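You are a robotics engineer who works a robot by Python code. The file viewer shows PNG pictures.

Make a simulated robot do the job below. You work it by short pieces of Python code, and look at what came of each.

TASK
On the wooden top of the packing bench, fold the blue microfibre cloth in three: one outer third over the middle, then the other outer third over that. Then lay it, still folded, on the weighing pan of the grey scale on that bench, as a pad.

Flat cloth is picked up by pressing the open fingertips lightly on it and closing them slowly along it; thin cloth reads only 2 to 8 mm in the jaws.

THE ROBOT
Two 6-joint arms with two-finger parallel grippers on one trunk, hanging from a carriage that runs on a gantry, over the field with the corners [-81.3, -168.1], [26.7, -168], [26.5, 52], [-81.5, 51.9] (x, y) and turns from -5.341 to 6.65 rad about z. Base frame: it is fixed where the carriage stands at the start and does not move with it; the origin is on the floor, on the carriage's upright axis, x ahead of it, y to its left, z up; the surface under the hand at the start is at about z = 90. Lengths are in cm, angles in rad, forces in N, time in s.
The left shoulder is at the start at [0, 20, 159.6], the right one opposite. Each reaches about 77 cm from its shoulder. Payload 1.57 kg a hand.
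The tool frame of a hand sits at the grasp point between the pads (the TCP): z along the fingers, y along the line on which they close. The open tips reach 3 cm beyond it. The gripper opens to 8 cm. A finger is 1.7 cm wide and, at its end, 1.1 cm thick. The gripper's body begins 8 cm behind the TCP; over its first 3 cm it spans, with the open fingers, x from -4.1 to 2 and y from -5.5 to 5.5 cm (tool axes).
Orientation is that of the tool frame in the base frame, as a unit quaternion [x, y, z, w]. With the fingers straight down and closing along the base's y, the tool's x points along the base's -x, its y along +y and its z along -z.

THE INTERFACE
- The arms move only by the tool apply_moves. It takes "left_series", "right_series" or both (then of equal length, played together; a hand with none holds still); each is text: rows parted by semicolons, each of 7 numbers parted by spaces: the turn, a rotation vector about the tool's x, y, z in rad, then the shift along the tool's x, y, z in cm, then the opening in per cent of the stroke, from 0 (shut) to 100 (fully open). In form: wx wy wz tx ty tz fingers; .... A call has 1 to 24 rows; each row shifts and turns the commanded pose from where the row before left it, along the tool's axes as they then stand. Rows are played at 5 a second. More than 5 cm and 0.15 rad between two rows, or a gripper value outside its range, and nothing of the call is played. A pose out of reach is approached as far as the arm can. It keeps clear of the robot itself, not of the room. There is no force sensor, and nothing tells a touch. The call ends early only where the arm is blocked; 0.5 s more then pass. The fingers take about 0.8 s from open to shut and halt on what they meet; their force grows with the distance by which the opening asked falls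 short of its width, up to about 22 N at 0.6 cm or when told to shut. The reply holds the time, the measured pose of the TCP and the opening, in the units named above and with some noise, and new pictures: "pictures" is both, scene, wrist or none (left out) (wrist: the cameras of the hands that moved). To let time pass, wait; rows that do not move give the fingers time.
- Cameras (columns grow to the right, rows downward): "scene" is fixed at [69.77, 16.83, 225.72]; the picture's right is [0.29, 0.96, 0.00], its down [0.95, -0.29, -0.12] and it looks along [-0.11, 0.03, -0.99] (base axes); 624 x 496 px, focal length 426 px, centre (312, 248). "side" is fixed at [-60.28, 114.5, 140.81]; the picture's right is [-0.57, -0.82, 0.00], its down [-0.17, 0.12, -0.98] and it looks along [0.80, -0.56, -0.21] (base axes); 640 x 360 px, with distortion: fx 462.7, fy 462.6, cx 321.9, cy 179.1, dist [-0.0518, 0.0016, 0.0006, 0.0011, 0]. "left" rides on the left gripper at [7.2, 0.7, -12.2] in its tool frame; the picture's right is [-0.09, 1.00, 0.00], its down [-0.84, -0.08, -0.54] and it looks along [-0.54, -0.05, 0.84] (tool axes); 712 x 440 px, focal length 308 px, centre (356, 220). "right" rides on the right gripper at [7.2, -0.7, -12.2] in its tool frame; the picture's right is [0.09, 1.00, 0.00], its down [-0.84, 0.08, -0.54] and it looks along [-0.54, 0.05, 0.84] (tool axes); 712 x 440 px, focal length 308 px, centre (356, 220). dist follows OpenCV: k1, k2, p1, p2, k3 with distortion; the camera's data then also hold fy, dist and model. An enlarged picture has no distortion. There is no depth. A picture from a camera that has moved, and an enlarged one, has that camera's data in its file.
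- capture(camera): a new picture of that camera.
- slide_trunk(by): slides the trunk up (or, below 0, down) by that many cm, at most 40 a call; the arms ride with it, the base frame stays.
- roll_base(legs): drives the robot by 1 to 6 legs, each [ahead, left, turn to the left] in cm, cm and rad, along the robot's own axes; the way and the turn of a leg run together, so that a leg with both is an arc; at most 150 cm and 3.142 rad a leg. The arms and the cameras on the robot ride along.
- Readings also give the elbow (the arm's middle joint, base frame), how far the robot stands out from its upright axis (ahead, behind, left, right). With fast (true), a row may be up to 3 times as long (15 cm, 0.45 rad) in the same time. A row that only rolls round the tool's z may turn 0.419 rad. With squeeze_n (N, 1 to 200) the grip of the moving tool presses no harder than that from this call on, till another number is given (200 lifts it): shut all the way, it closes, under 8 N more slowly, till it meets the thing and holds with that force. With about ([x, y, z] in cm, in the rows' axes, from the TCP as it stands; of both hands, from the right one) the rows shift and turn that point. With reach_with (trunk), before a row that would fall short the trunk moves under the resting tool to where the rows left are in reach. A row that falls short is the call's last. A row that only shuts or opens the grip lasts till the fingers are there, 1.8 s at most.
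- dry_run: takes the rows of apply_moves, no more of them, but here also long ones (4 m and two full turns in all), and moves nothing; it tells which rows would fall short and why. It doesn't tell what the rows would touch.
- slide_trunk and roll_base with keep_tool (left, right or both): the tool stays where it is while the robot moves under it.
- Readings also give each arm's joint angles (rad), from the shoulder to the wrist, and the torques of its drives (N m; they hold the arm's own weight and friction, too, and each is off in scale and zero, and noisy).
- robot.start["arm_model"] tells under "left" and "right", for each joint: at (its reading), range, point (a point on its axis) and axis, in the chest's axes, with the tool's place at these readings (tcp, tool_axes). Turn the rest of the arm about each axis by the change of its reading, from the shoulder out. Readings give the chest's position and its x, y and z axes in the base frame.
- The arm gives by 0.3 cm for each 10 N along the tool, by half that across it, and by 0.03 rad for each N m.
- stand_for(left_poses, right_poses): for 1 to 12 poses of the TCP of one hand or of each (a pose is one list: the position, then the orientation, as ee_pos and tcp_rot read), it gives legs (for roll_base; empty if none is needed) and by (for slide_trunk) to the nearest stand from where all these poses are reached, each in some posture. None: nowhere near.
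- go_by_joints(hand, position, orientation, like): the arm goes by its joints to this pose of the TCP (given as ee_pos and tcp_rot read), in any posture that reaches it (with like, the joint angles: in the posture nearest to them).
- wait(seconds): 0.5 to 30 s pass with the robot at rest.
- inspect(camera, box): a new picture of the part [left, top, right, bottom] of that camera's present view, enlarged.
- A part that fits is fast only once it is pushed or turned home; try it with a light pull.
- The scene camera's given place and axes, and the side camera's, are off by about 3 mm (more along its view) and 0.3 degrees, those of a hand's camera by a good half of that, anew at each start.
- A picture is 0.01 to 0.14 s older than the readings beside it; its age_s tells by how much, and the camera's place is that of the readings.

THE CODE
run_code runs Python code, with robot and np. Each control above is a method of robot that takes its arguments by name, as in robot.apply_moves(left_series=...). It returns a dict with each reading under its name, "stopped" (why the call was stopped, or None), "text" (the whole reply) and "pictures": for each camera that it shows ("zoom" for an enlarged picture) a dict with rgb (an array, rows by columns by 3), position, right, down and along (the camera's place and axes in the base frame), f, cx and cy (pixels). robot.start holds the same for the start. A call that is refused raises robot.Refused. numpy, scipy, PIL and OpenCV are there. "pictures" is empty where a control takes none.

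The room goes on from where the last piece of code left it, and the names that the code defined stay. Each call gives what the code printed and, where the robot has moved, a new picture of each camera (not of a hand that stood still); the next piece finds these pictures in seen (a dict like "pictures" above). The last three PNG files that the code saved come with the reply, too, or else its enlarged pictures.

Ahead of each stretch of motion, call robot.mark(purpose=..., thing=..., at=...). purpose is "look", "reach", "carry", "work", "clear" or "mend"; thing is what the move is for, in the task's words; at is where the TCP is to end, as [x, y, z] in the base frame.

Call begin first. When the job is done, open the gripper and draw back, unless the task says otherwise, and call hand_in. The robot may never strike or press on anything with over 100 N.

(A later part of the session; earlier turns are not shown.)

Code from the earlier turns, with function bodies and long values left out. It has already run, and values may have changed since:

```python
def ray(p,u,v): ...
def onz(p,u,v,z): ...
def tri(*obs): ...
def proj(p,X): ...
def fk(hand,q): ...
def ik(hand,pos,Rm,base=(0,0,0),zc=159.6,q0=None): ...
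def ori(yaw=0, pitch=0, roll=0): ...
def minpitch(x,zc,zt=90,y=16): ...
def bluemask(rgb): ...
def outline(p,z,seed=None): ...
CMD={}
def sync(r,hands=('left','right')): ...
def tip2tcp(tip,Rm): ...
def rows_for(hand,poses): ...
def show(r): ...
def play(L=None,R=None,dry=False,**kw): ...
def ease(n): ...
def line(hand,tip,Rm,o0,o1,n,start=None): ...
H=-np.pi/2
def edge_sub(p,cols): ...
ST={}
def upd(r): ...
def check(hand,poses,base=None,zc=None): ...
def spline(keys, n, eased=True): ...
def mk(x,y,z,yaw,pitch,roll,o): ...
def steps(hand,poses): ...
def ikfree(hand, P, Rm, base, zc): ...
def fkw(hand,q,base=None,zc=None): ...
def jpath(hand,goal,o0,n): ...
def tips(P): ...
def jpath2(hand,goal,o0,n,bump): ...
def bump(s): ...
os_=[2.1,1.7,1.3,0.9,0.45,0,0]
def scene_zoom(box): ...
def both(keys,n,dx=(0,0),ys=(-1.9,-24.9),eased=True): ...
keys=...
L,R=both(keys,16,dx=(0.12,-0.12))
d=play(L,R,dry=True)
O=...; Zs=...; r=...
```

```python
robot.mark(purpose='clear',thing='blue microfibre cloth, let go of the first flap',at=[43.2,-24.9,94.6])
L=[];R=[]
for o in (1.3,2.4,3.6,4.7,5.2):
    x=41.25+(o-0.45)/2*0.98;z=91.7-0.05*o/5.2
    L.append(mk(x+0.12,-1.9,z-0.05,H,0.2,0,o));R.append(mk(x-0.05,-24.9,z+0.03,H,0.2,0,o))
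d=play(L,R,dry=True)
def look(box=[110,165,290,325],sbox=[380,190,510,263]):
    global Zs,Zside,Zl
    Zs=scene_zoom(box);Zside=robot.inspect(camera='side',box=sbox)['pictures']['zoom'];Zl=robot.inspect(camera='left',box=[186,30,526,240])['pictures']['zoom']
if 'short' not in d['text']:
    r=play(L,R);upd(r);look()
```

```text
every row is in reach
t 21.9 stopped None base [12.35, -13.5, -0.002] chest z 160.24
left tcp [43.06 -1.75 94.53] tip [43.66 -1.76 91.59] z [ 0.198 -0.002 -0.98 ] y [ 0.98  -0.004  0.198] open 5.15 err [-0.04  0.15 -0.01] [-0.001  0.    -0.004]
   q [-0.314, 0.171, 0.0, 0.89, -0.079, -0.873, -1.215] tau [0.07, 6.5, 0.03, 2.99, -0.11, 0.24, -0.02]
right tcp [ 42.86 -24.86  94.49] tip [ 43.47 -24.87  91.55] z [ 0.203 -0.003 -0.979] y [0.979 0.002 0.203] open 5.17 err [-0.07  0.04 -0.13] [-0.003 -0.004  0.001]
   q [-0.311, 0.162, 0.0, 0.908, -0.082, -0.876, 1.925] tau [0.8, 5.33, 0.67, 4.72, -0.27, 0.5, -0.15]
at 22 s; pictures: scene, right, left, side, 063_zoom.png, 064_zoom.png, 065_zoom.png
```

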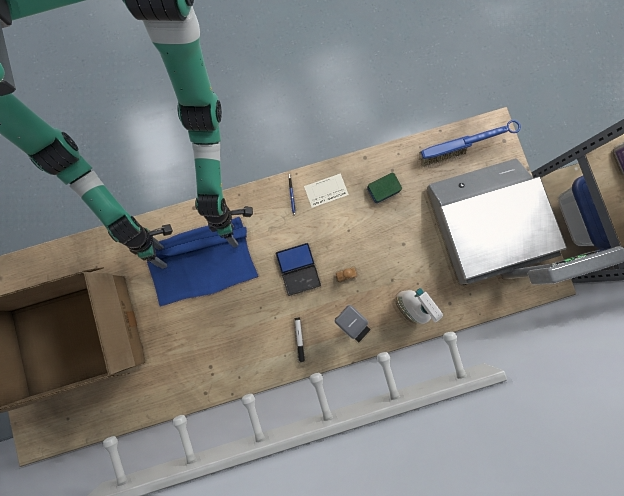

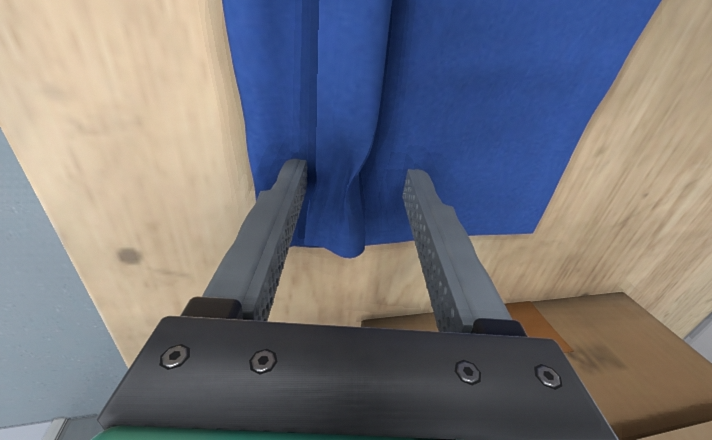

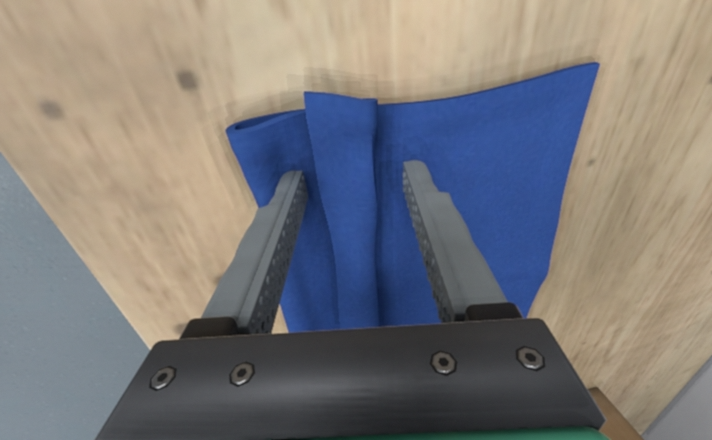

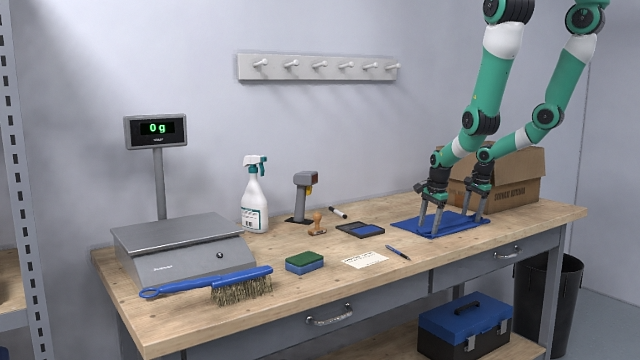

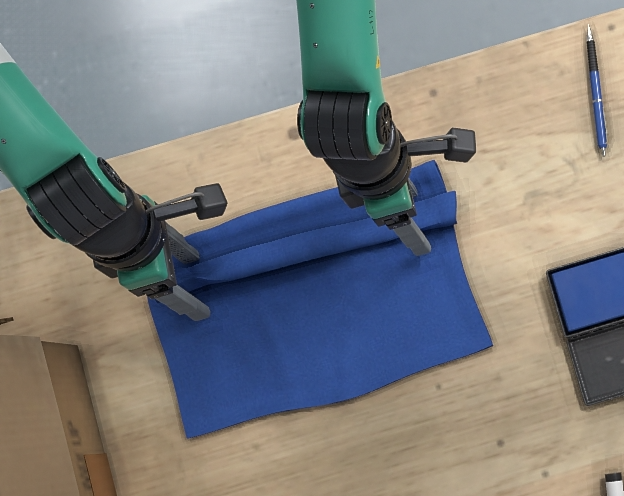

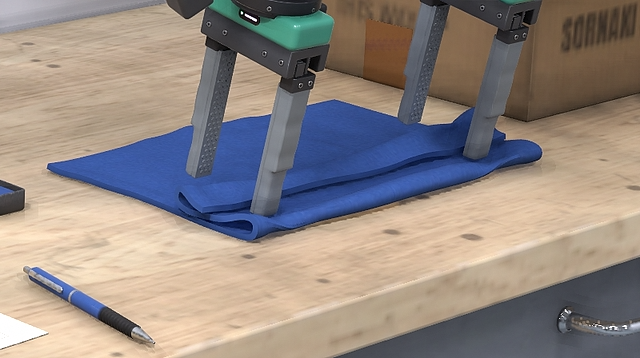

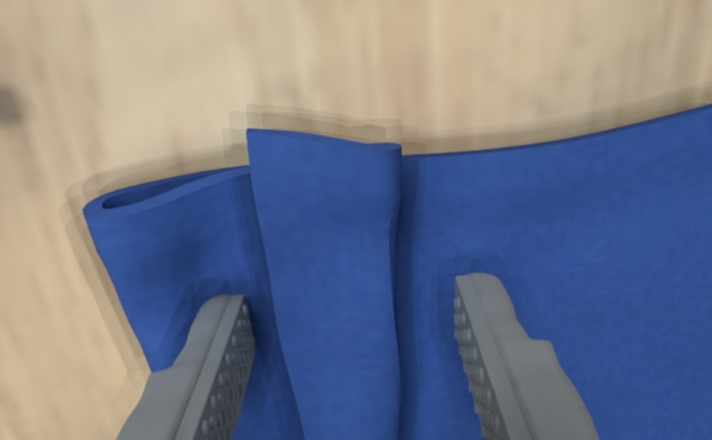

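```python
def foldx(Z,pts,z): return [onz(Z,u,v,z)[:2].round(2).tolist() for u,v in pts]
print('fold',foldx(Zs,[(434,161),(330,189),(270,207),(215,227)],90.7),'hem edge',foldx(Zs,[(455,192),(300,229)],91.6),'hem loop',foldx(Zs,[(457,224),(300,262)],91.4))
robot.mark(purpose='work',thing='blue microfibre cloth, smooth the hem of the first flap flat',at=[45.3,-24.9,94.9])
L,R=both([(43.6,91.66,0.2,5.2),(44.2,91.85,0.215,5.2),(46.0,91.92,0.24,5.2)],6,dx=(0.1,-0.05))
d=play(L,R,dry=True)
if 'short' not in d['text']:
    r=play(L,R);upd(r);look()
```

```text
fold [[37.78, 2.04], [37.51, -9.06], [37.55, -15.49], [37.93, -21.45]] hem edge [[41.74, 3.34], [40.86, -12.91]] hem loop [[44.96, 2.61], [44.11, -13.83]]
every row is in reach
t 23.7 stopped None base [12.35, -13.5, -0.002] chest z 160.24
left tcp [45.22 -1.86 94.84] tip [45.92 -1.87 91.92] z [ 0.233 -0.003 -0.972] y [ 0.972 -0.005  0.233] open 5.13 err [-0.17  0.04  0.01] [-0.002  0.005 -0.006]
   q [-0.3, 0.232, 0.0, 0.812, -0.093, -0.82, -1.218] tau [-0.23, 7.21, 0.12, 2.93, -0.11, 0.22, 0.05]
right tcp [ 45.26 -24.86  94.77] tip [ 45.96 -24.87  91.85] z [ 0.235 -0.004 -0.972] y [0.972 0.003 0.235] open 5.17 err [ 0.02  0.04 -0.06] [-0.005  0.003  0.002]
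   q [-0.293, 0.229, 0.0, 0.812, -0.099, -0.815, 1.922] tau [0.28, 5.64, 0.68, 4.66, -0.3, 0.57, -0.08]
at 24 s; pictures: scene, right, left, side, 069_zoom.png, 070_zoom.png, 071_zoom.png
```

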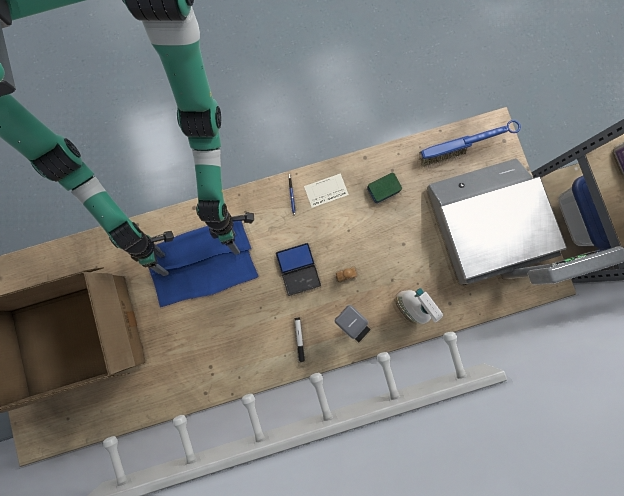

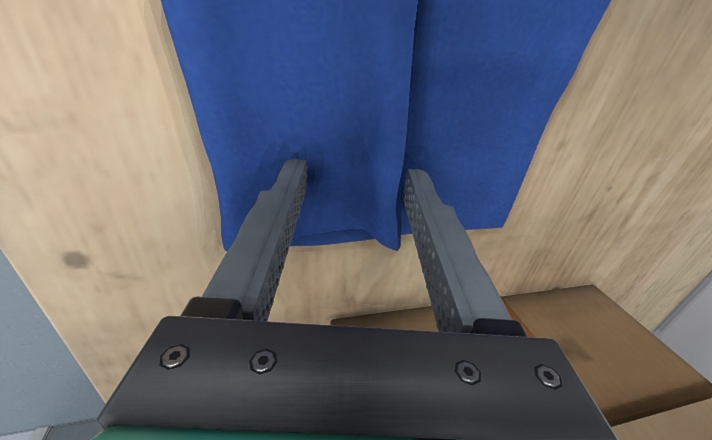

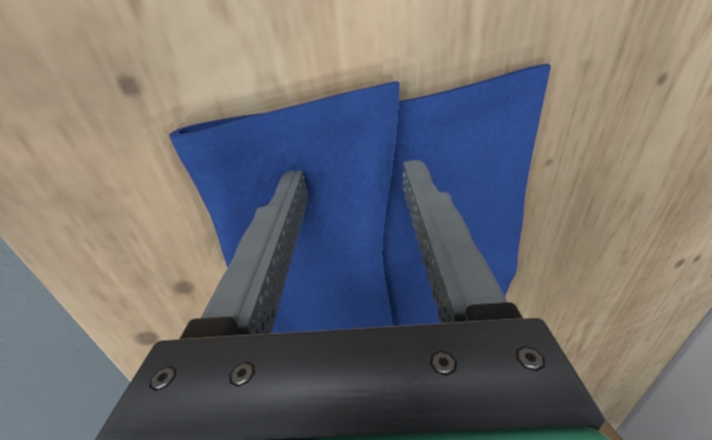

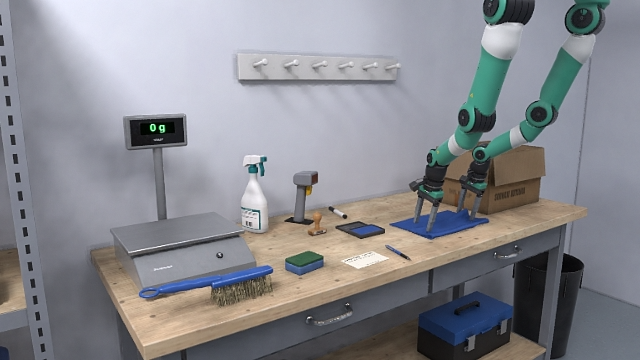

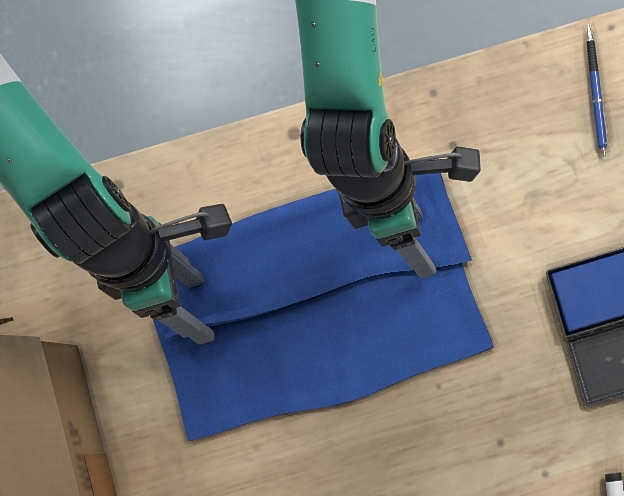

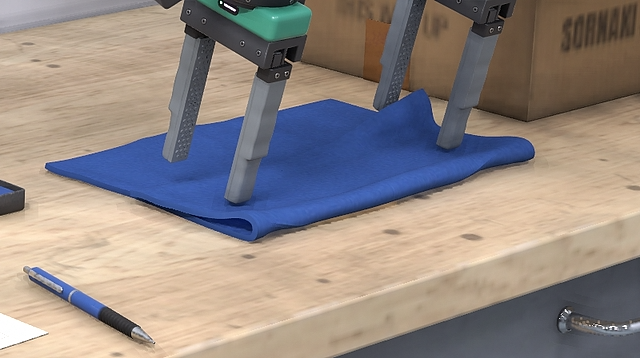

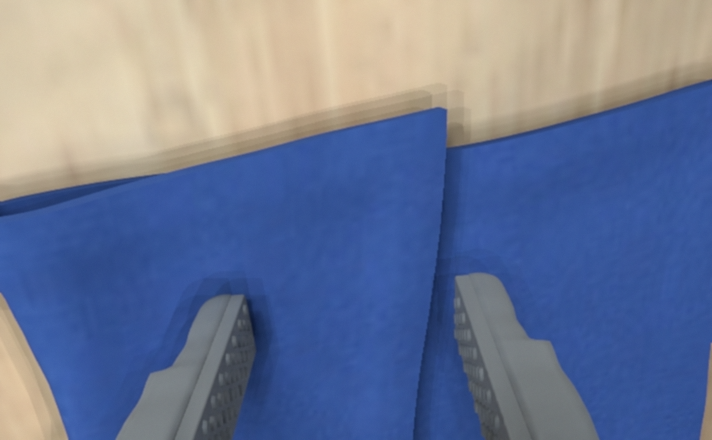

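```python
print('fold',foldx(Zs,[(441,175),(330,191),(280,206),(235,222),(172,247)],90.7))
print('flap edge',foldx(Zs,[(471,261),(440,266),(390,274),(340,288),(290,304),(250,317),(218,323)],91.0))
print('far',foldx(Zs,[(493,348),(188,440)],90.3))
print('left cam: fold',foldx(seen['left'],[(170,133),(195,185),(222,250)],90.8),'edge',foldx(seen['left'],[(398,83),(393,160),(384,240),(392,320)],91.0),'far',foldx(seen['left'],[(549,65),(517,270)],90.4))
print('right cam: fold',foldx(seen['right'],[(161,2),(185,80),(210,160),(223,245)],90.8),'edge',foldx(seen['right'],[(418,2),(411,100)],91.2),'far',foldx(seen['right'],[(608,2),(555,110),(506,227)],90.4))
a=robot.inspect(camera='right',box=[186,70,526,280]);b=robot.inspect(camera='side',box=[440,200,500,234]);c=robot.inspect(camera='side',box=[395,212,455,246])
```

```text
fold [[39.41, 2.34], [37.72, -9.12], [37.75, -14.47], [38.02, -19.35], [38.67, -26.21]]
flap edge [[48.99, 2.91], [48.57, -0.28], [47.89, -5.41], [47.81, -10.69], [47.92, -16.01], [48.03, -20.26], [47.68, -23.55]]
far [[58.16, 2.55], [58.21, -29.64]]
left cam: fold [[37.54, 1.8], [37.66, -0.95], [37.64, -5.24]] edge [[48.77, 2.53], [48.37, -1.52], [47.55, -7.02], [47.82, -15.19]] far [[58.04, 2.18], [59.33, -13.81]]
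right cam: fold [[37.89, -17.83], [38.21, -20.57], [38.65, -24.25], [38.56, -29.62]] edge [[48.18, -16.79], [48.69, -20.85]] far [[59.14, -15.67], [58.73, -21.19], [58.88, -30.01]]
at 24 s; pictures: 073_zoom.png, 074_zoom.png, 075_zoom.png
```

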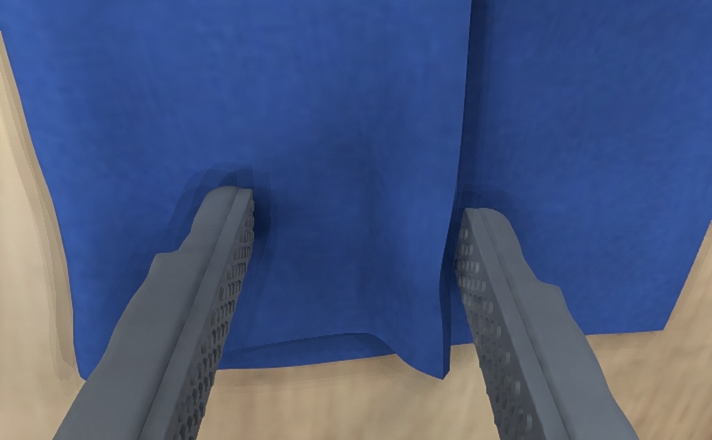

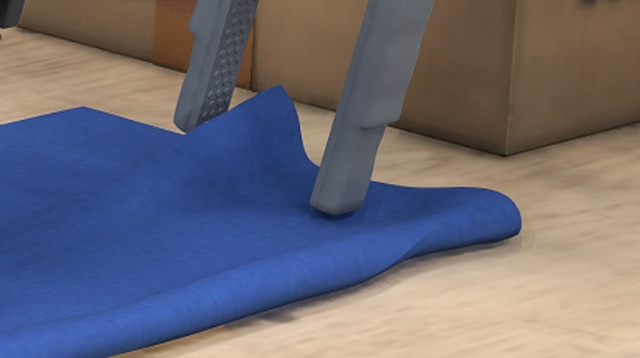

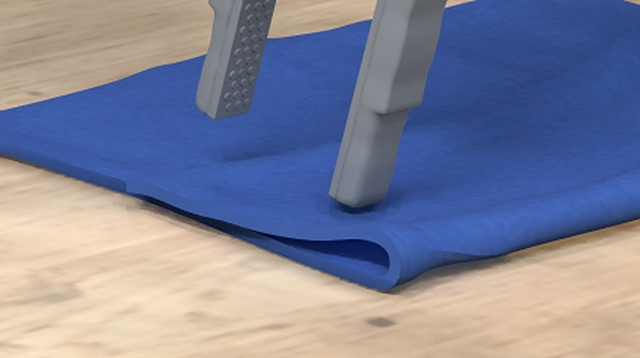

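```python
robot.mark(purpose='work',thing='blue microfibre cloth, even the first flap to one third',at=[43.4,-24.9,94.4])
def seq(dx,x0,y,dz):
    ks=[(0,91.7,.235),(0,91.5,.23),(dx*.25,91.47,.23),(dx*.6,91.47,.23),(dx*.9,91.47,.23),(dx,91.47,.23),(dx,91.9,.26),(dx+.1,92.5,.31),(dx+.3,93.0,.35)]
    return [mk(x0+a,y,z+dz,H,p,0,5.2) for a,z,p in ks]
L=seq(-1.1,46.05,-1.9,-0.03);R=seq(-2.0,45.95,-24.9,0.04)
d=play(L,R,dry=True)
if 'short' not in d['text']:
    r=play(L,R);upd(r);look()
```

```text
every row is in reach
t 26.1 stopped None base [12.35, -13.5, -0.002] chest z 160.24
left tcp [44.19 -1.89 95.73] tip [45.21 -1.9  92.91] z [ 0.34  -0.004 -0.94 ] y [ 0.94  -0.004  0.34 ] open 5.13 err [-0.03  0.01 -0.06] [-0.002  0.003 -0.005]
   q [-0.34, 0.086, 0.0, 1.028, -0.155, -0.791, -1.143] tau [-0.36, 5.04, 0.12, 3.61, -0.19, 0.38, 0.03]
right tcp [ 43.08 -24.86  95.93] tip [ 44.09 -24.86  93.11] z [ 0.337  0.001 -0.941] y [0.941 0.004 0.337] open 5.14 err [-0.14  0.04  0.07] [-0.001  0.006  0.004]
   q [-0.346, 0.045, 0.0, 1.086, -0.161, -0.812, 2.005] tau [0.38, 3.87, 0.43, 5.89, -0.38, 0.7, -0.03]
at 26 s; pictures: scene, right, left, side, 078_zoom.png, 079_zoom.png, 080_zoom.png
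```

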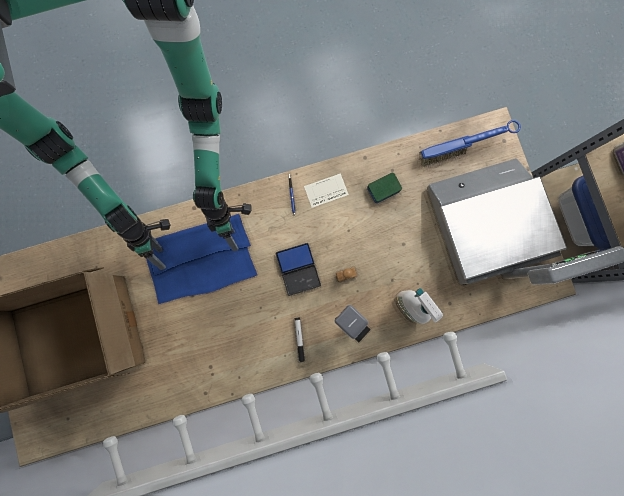

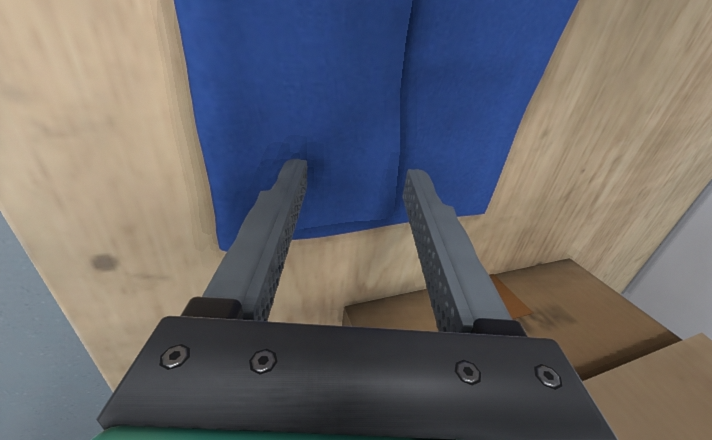

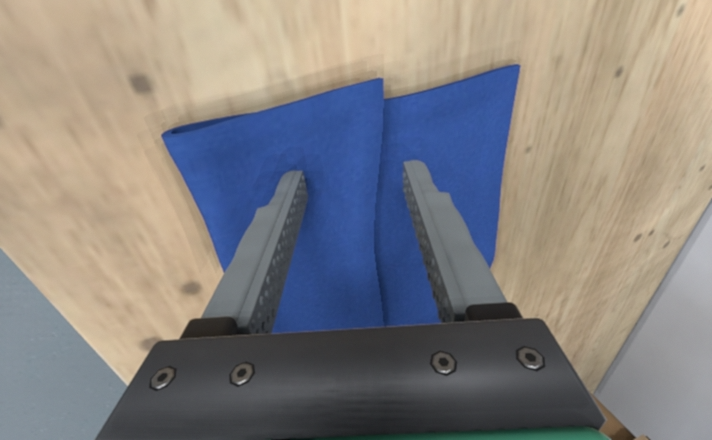

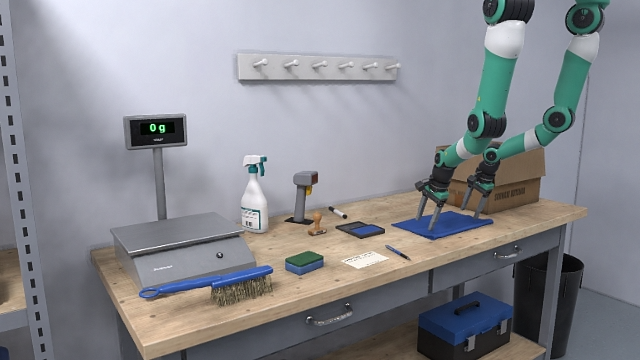

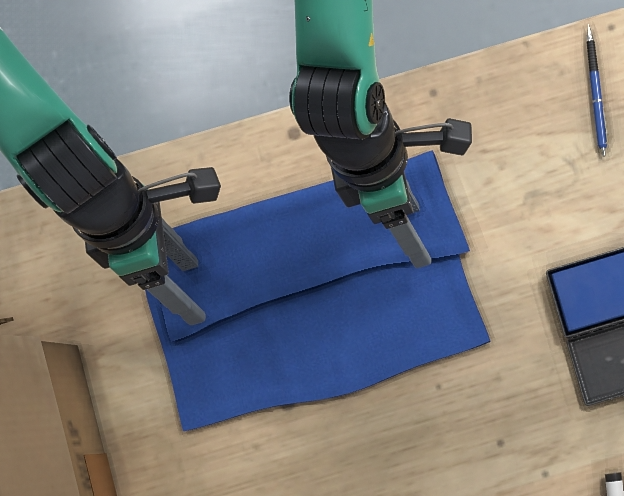

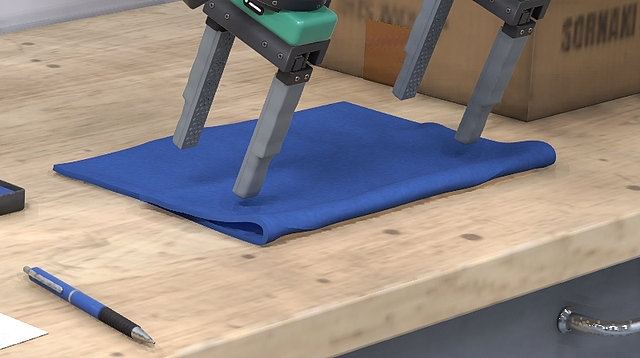

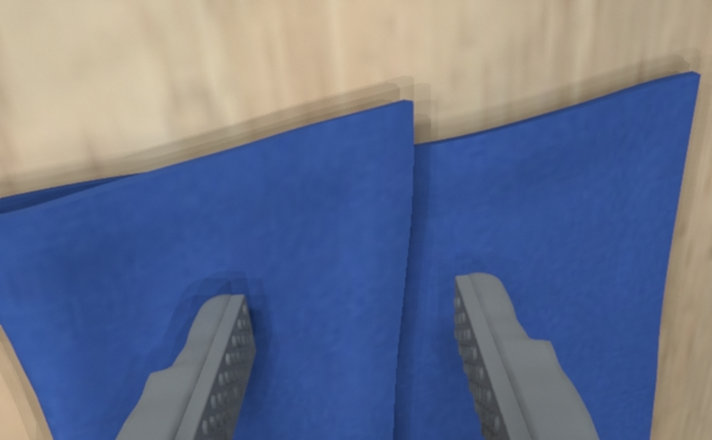

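```python
print('fold',foldx(Zs,[(432,152),(330,181),(280,196),(235,210),(175,227)],90.7))
print('flap edge',foldx(Zs,[(469,251),(440,256),(390,264),(340,279),(290,294),(250,309),(215,323),(173,341)],90.8))
O=outline(Zs,90.3);print([ (y,O[np.abs(O[:,1]-y)<0.15][:,0].max().round(2)) for y in (1,-2,-7,-13,-19,-25,-28)])
print('far corners',foldx(Zs,[(489,342),(183,431)],90.3))
print('left cam: fold',foldx(seen['left'],[(162,135),(190,195),(222,268)],90.8),'edge',foldx(seen['left'],[(382,79),(381,160),(374,240),(384,320)],90.8),'far',foldx(seen['left'],[(519,65),(507,145),(494,260)],90.4))
print('right cam: fold',foldx(seen['right'],[(175,2),(188,80),(204,160),(220,248)],90.8),'edge',foldx(seen['right'],[(412,2),(400,100),(395,205)],90.9),'far',foldx(seen['right'],[(577,2),(525,110),(485,213)],90.4))
```

```text
fold [[36.8, 2.1], [36.7, -8.84], [36.73, -14.21], [36.81, -19.03], [36.75, -25.41]]
flap edge [[47.91, 2.97], [47.54, -0.02], [46.86, -5.17], [46.88, -10.49], [46.89, -15.8], [47.2, -20.11], [47.56, -23.9], [48.11, -28.46]]
[(1, np.float64(57.46)), (-2, np.float64(57.58)), (-7, np.float64(57.81)), (-13, np.float64(58.28)), (-19, np.float64(57.56)), (-25, np.float64(57.23)), (-28, np.float64(57.26))]
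far corners [[57.45, 2.33], [57.19, -29.9]]
left cam: fold [[36.56, 1.74], [36.62, -1.46], [36.61, -6.55]] edge [[47.81, 2.56], [47.49, -2.0], [46.62, -7.86], [46.95, -16.7]] far [[57.41, 1.98], [57.58, -3.29], [58.45, -14.56]]
right cam: fold [[36.76, -17.71], [36.71, -20.55], [36.76, -24.31], [36.76, -30.0]] edge [[47.1, -16.64], [47.32, -21.17], [48.28, -28.15]] far [[58.36, -15.47], [57.5, -21.75], [57.4, -30.21]]
at 26 s; pictures: none, as the robot has not moved
```

```python
robot.mark(purpose='reach',thing='blue microfibre cloth, far edge',at=[55.1,-24.9,93.2])
r=robot.roll_base(legs=[[14.0,0.03,0]]);sync(r);upd(r);show(r)
for h,y in(('left',-1.9),('right',-24.9)):
    p=robot.capture(camera=h)['pictures'][h];O=outline(p,90.4)
    for yy in (y+2.5,y+1.5,y):
        s=O[np.abs(O[:,1]-yy)<0.1];print(h,yy,s[:,0].max().round(2))
for z,p in((92,.21),(91.5,.18),(91.1,.125),(90.75,.07),(90.45,.025),(90.15,0)):
    print([np.round(ikfree(h,*mk(x,y,z,H,p,0,5)[:2],ST['base'],ST['zc']),2) for h,x,y in(('left',55.35,-1.9),('right',55.05,-24.9))])
```

```text
t 27.7 stopped None base [26.08, -13.25, -0.0] chest z 160.19
left tcp [58.06 -1.73 95.68] tip [59.08 -1.74 92.86] z [ 0.34  -0.004 -0.94 ] y [ 0.94  -0.004  0.34 ] open 5.13 err [0. 0. 0.] [0. 0. 0.]
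   q [-0.34, 0.084, 0.0, 1.028, -0.157, -0.789, -1.141] tau [0.12, 5.36, -0.06, 3.36, -0.13, 0.36, 0.01]
right tcp [ 56.95 -24.79  95.86] tip [ 57.98 -24.8   93.04] z [ 0.343 -0.003 -0.94 ] y [0.94  0.002 0.343] open 5.14 err [0. 0. 0.] [0. 0. 0.]
   q [-0.349, 0.042, 0.0, 1.091, -0.164, -0.812, 2.009] tau [1.12, 4.44, 0.39, 5.32, -0.23, 0.73, -0.16]
left 0.6000000000000001 57.19
left -0.3999999999999999 57.25
left -1.9 57.28
right -22.4 57.26
right -23.4 57.2
right -24.9 57.21
[array([ 1.03, -0.92,  0.08]), array([ 1.05, -0.92,  0.07])]
[array([ 0.97, -0.92,  0.12]), array([ 0.99, -0.92,  0.1 ])]
[array([ 0.87, -0.93,  0.18]), array([ 0.89, -0.94,  0.16])]
[array([ 0.75, -0.93,  0.25]), array([ 0.78, -0.94,  0.23])]
[array([ 0.6 , -0.91,  0.33]), array([ 0.64, -0.93,  0.31])]
[array([ 0.44, -0.85,  0.41]), array([ 0.51, -0.88,  0.37])]
at 28 s; pictures: scene, right, left, side
```

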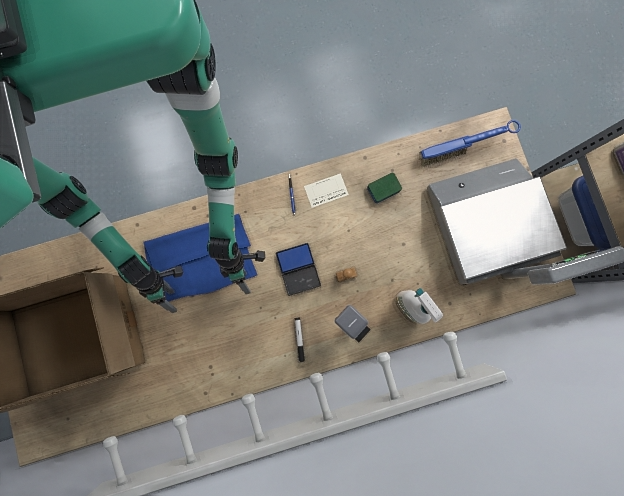

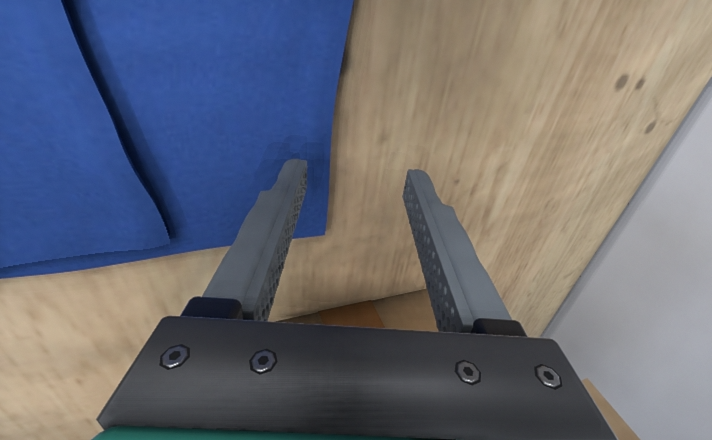

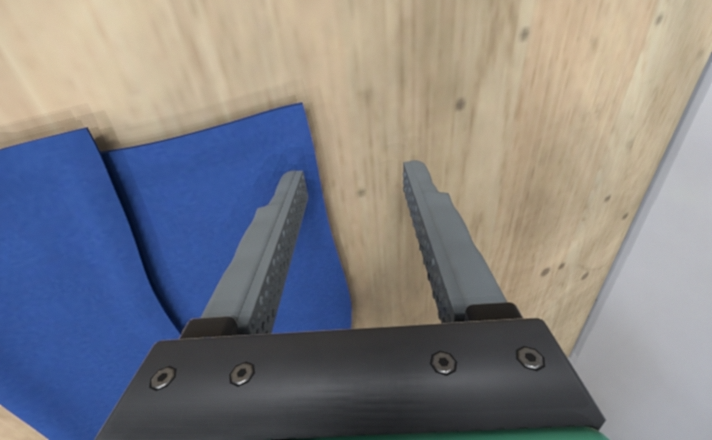

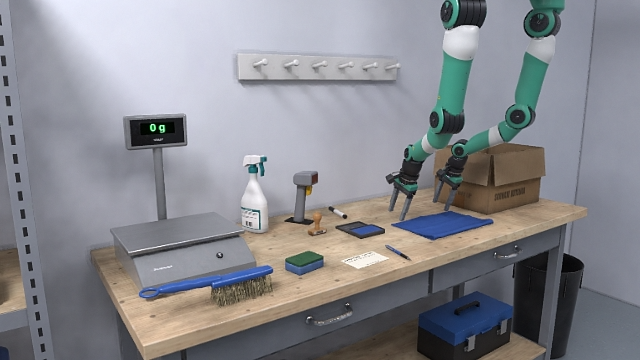

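```python
def down(h,x,y):
    t=CMD[h][0]+3*CMD[h][1][:,2];out=[]
    for s,z,p,o in((.15,92.65,.31,4.8),(.4,92.3,.27,4.4),(.68,91.9,.22,4.0),(.9,91.5,.18,3.6),(1,91.1,.125,3.6),(1,90.75,.07,3.6),(1,90.45,.025,3.6),(1,90.22,0,3.6),(1,90.12,-0.002,3.6)):
        out.append(mk(t[0]+(x-t[0])*s,t[1]+(y-t[1])*s,z,H,p,0,o))
    return out
L=down('left',55.25,-1.9);R=down('right',55.03,-24.9)
d=play(L,R,dry=True)
if 'short' not in d['text']:
    r=play(L,R);upd(r)
    a=robot.inspect(camera='left',box=[256,110,456,230]);b=robot.inspect(camera='right',box=[256,110,456,230])
```

```text
every row is in reach
t 30.1 stopped None base [26.12, -13.26, -0.0] chest z 160.21
left tcp [55.32 -1.98 93.3 ] tip [55.31 -1.98 90.3 ] z [-0.004 -0.001 -1.   ] y [ 1.    -0.003 -0.004] open 3.56 err [ 0.06 -0.08  0.18] [-0.001  0.002 -0.003]
   q [-0.293, 0.379, 0.0, 0.506, 0.002, -0.888, -1.279] tau [-0.02, 6.64, -0.03, 1.7, -0.05, 0.3, 0.06]
right tcp [ 55.03 -24.93  93.29] tip [ 55.01 -24.93  90.29] z [-0.007  0.001 -1.   ] y [ 1.     0.001 -0.007] open 3.55 err [-0.01 -0.03  0.17] [0.001 0.005 0.001]
   q [-0.276, 0.356, 0.0, 0.546, 0.003, -0.909, 1.84] tau [0.88, 5.36, 0.56, 2.94, -0.25, 0.84, -0.12]
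at 30 s; pictures: scene, right, left, side, 088_zoom.png, 089_zoom.png
```

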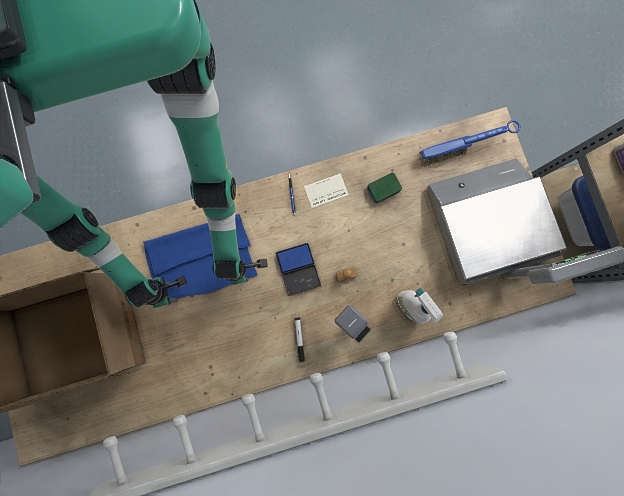

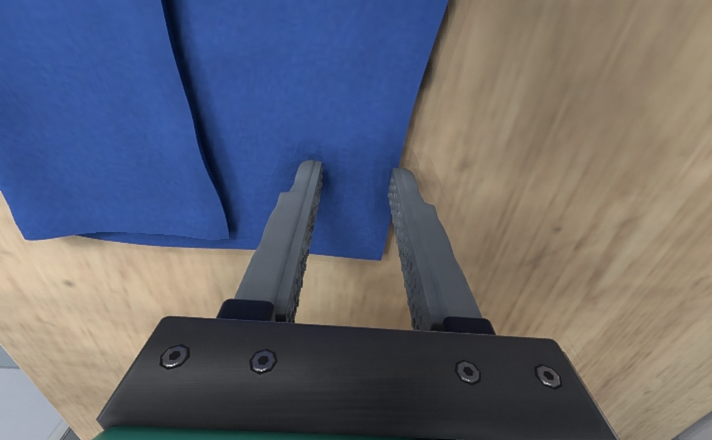

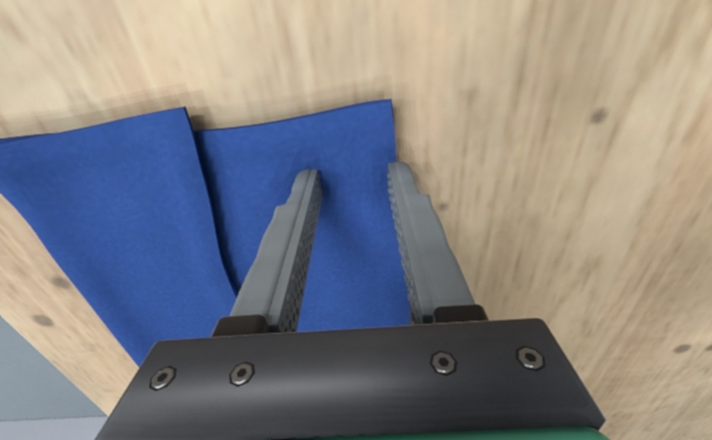

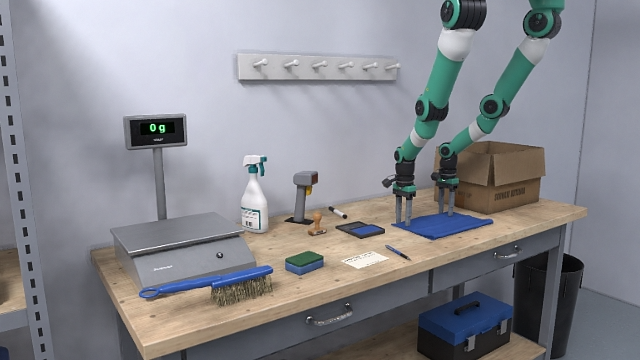

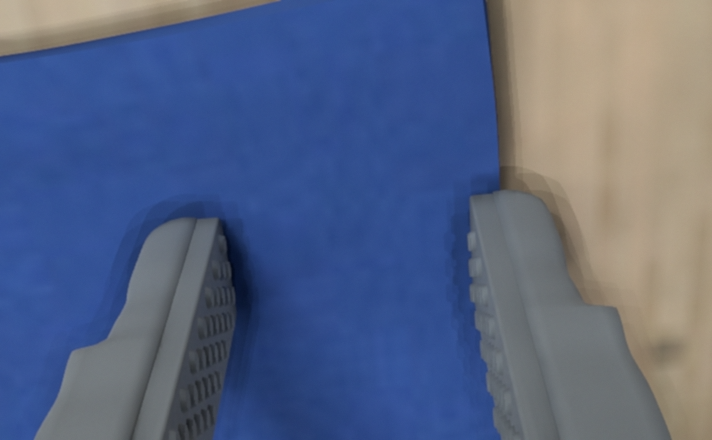

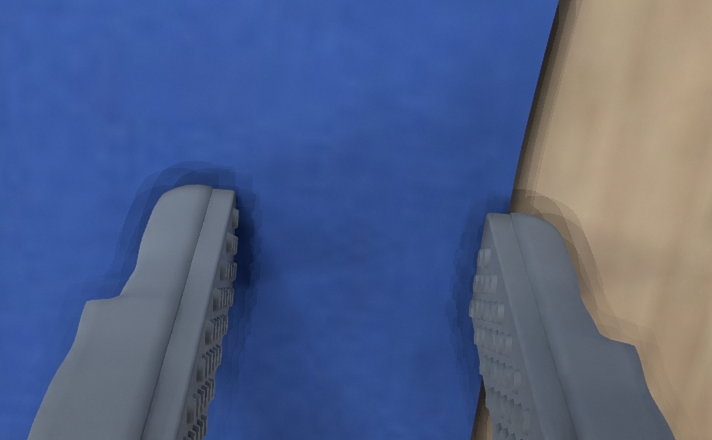

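```python
robot.mark(purpose='work',thing='blue microfibre cloth, pinch the far edge',at=[55.03,-24.9,93.1])
os_=[3.2,2.8,2.4,2.0,1.6,1.2,0.8,0.4,0,0]
L=[mk(55.25,-1.9,90.08,H,-0.002,0,o) for o in os_];R=[mk(55.03,-24.9,90.08,H,-0.002,0,o) for o in os_]
r=play(L,R);upd(r)
a=robot.inspect(camera='left',box=[236,70,476,230]);b=robot.inspect(camera='right',box=[236,110,476,270]);c=robot.inspect(camera='side',box=[375,185,505,258])
```

```text
t 33.0 stopped None base [26.12, -13.25, -0.0] chest z 160.26
left tcp [55.39 -2.08 93.37] tip [55.37 -2.08 90.37] z [-0.007 -0.001 -1.   ] y [ 1.    -0.    -0.007] open 0.79 err [ 0.13 -0.18  0.29] [-0.001  0.005  0.   ]
   q [-0.293, 0.387, 0.0, 0.489, 0.005, -0.881, -1.281] tau [0.31, 5.32, 0.13, 1.54, -0.12, 0.24, -0.02]
right tcp [ 55.36 -24.91  93.43] tip [ 55.37 -24.9   90.43] z [ 0.003  0.003 -1.   ] y [ 1.    -0.     0.003] open 0.41 err [ 0.32 -0.01  0.35] [ 0.003 -0.005 -0.   ]
   q [-0.274, 0.356, 0.0, 0.548, 0.003, -0.901, 1.84] tau [0.66, 4.12, 0.58, 2.17, -0.26, 0.17, -0.12]
at 33 s; pictures: scene, right, left, side, 092_zoom.png, 093_zoom.png, 094_zoom.png
```

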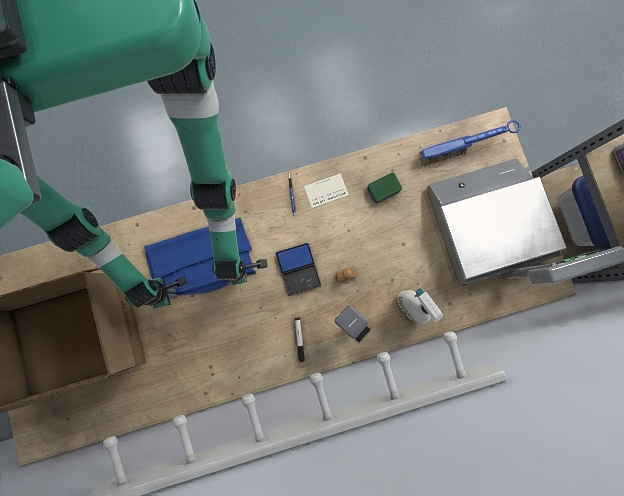

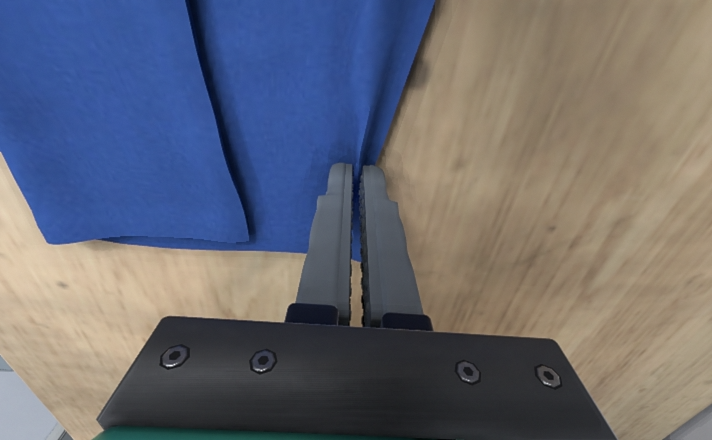

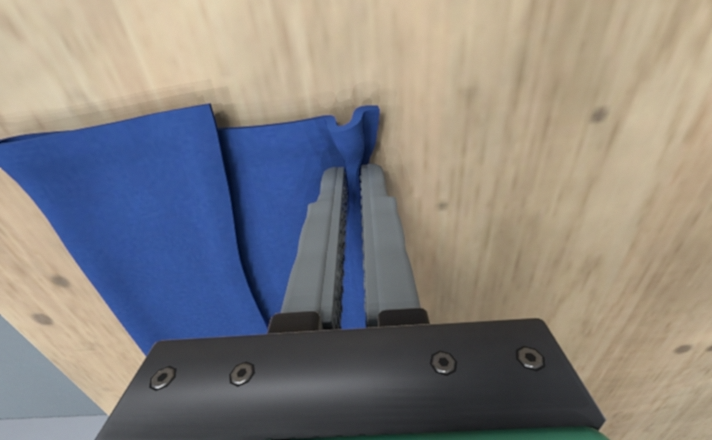

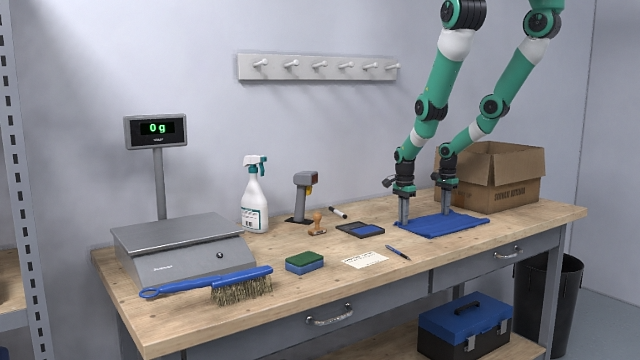

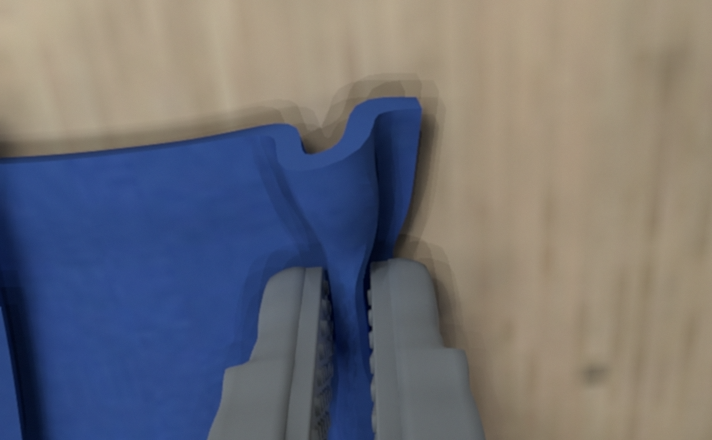

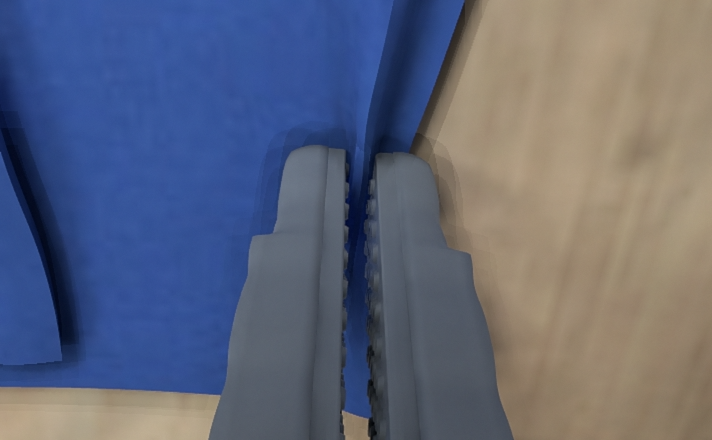

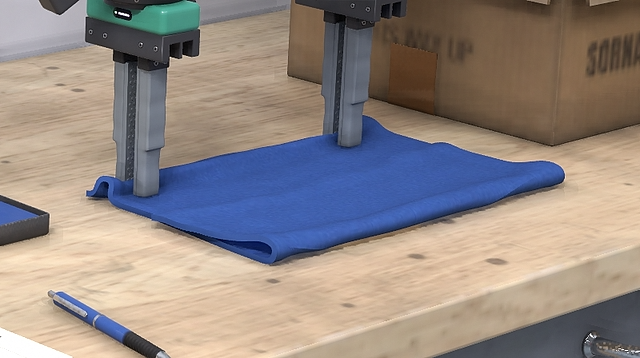

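```python
print('left cam: fold',foldx(seen['left'],[(0,168),(60,238),(150,350)],90.8),'edge',foldx(seen['left'],[(211,104),(228,170),(238,260),(265,325)],90.8),'far',foldx(seen['left'],[(378,107)],90.4))
print('right cam: fold',foldx(seen['right'],[(0,150),(25,200),(48,242)],90.8),'edge',foldx(seen['right'],[(186,2),(208,95),(228,165),(249,240)],90.9),'far',foldx(seen['right'],[(436,2),(405,95)],90.4))
Zs=scene_zoom([120,185,280,325])
```

```text
left cam: fold [[37.19, 0.52], [37.53, -4.01], [37.88, -15.02]] edge [[49.18, 2.58], [48.91, -0.67], [47.6, -6.61], [47.7, -12.84]] far [[56.8, 1.65]]
right cam: fold [[37.47, -24.72], [37.34, -27.58], [37.33, -30.45]] edge [[47.91, -17.69], [48.21, -21.09], [48.67, -24.42], [49.3, -29.1]] far [[57.72, -16.73], [57.11, -20.34]]
at 33 s; pictures: 096_zoom.png
```

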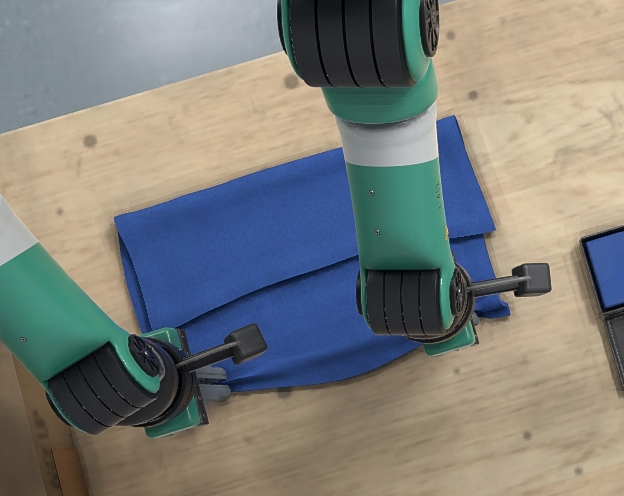

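```python
keys=[(55.15,90.1,0,0),(55.0,90.75,0.1,0),(54.3,92.2,0.25,0),(52.5,94.6,0.43,0),(49.5,96.0,0.52,0),(46.5,95.5,0.5,0),(44.0,93.7,0.4,0),(42.9,92.2,0.3,0)]
L,R=both(keys,20,dx=(0.0,-0.05))
print([np.round(ikfree('right',P,Rm,ST['base'],ST['zc'])[1],2).item() for P,Rm,o in R],steps('left',L))
check('right',R[-3:])
d=play(L,R,dry=True)
if 'short' not in d['text']:
    robot.mark(purpose='work',thing='blue microfibre cloth, fold the far third over the first',at=[42.0,-24.9,95.1])
    r=play(L,R);upd(r);look(box=[120,185,280,325],sbox=[385,190,505,258])
```

```text
[-0.9, -0.92, -0.93, -0.92, -0.91, -0.89, -0.86, -0.83, -0.81, -0.79, -0.78, -0.8, -0.82, -0.83, -0.84, -0.85, -0.85, -0.86, -0.87, -0.87] [1.493 0.057]
right
[[ 0.   -0.78 -0.36  1.45 -0.33 -0.86  2.54]
 [ 0.   -0.76 -0.35  1.43 -0.29 -0.87  2.5 ]
 [ 0.   -0.73 -0.33  1.42 -0.26 -0.87  2.45]]
every row is in reach
t 37.5 stopped None base [26.12, -13.25, -0.0] chest z 160.26
left tcp [41.92 -1.83 95.23] tip [42.81 -1.83 92.37] z [ 0.298 -0.001 -0.955] y [0.955 0.003 0.298] open 0.58 err [-0.09  0.07  0.16] [-0.002 -0.002  0.003]
   q [-0.77, -0.337, 0.0, 1.429, -0.265, -0.89, -0.651] tau [0.77, 0.96, 0.05, 2.86, -0.15, -0.01, -0.06]
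right tcp [ 41.84 -24.88  95.13] tip [ 42.74 -24.86  92.27] z [ 0.299  0.006 -0.954] y [ 0.954 -0.001  0.299] open 0.36 err [-0.12  0.02  0.06] [ 0.006 -0.004  0.001]
   q [-0.731, -0.347, 0.0, 1.433, -0.258, -0.869, 2.447] tau [1.0, 0.89, 0.57, 4.52, -0.29, 0.24, -0.16]
at 38 s; pictures: scene, right, left, side, 099_zoom.png, 100_zoom.png, 101_zoom.png
```

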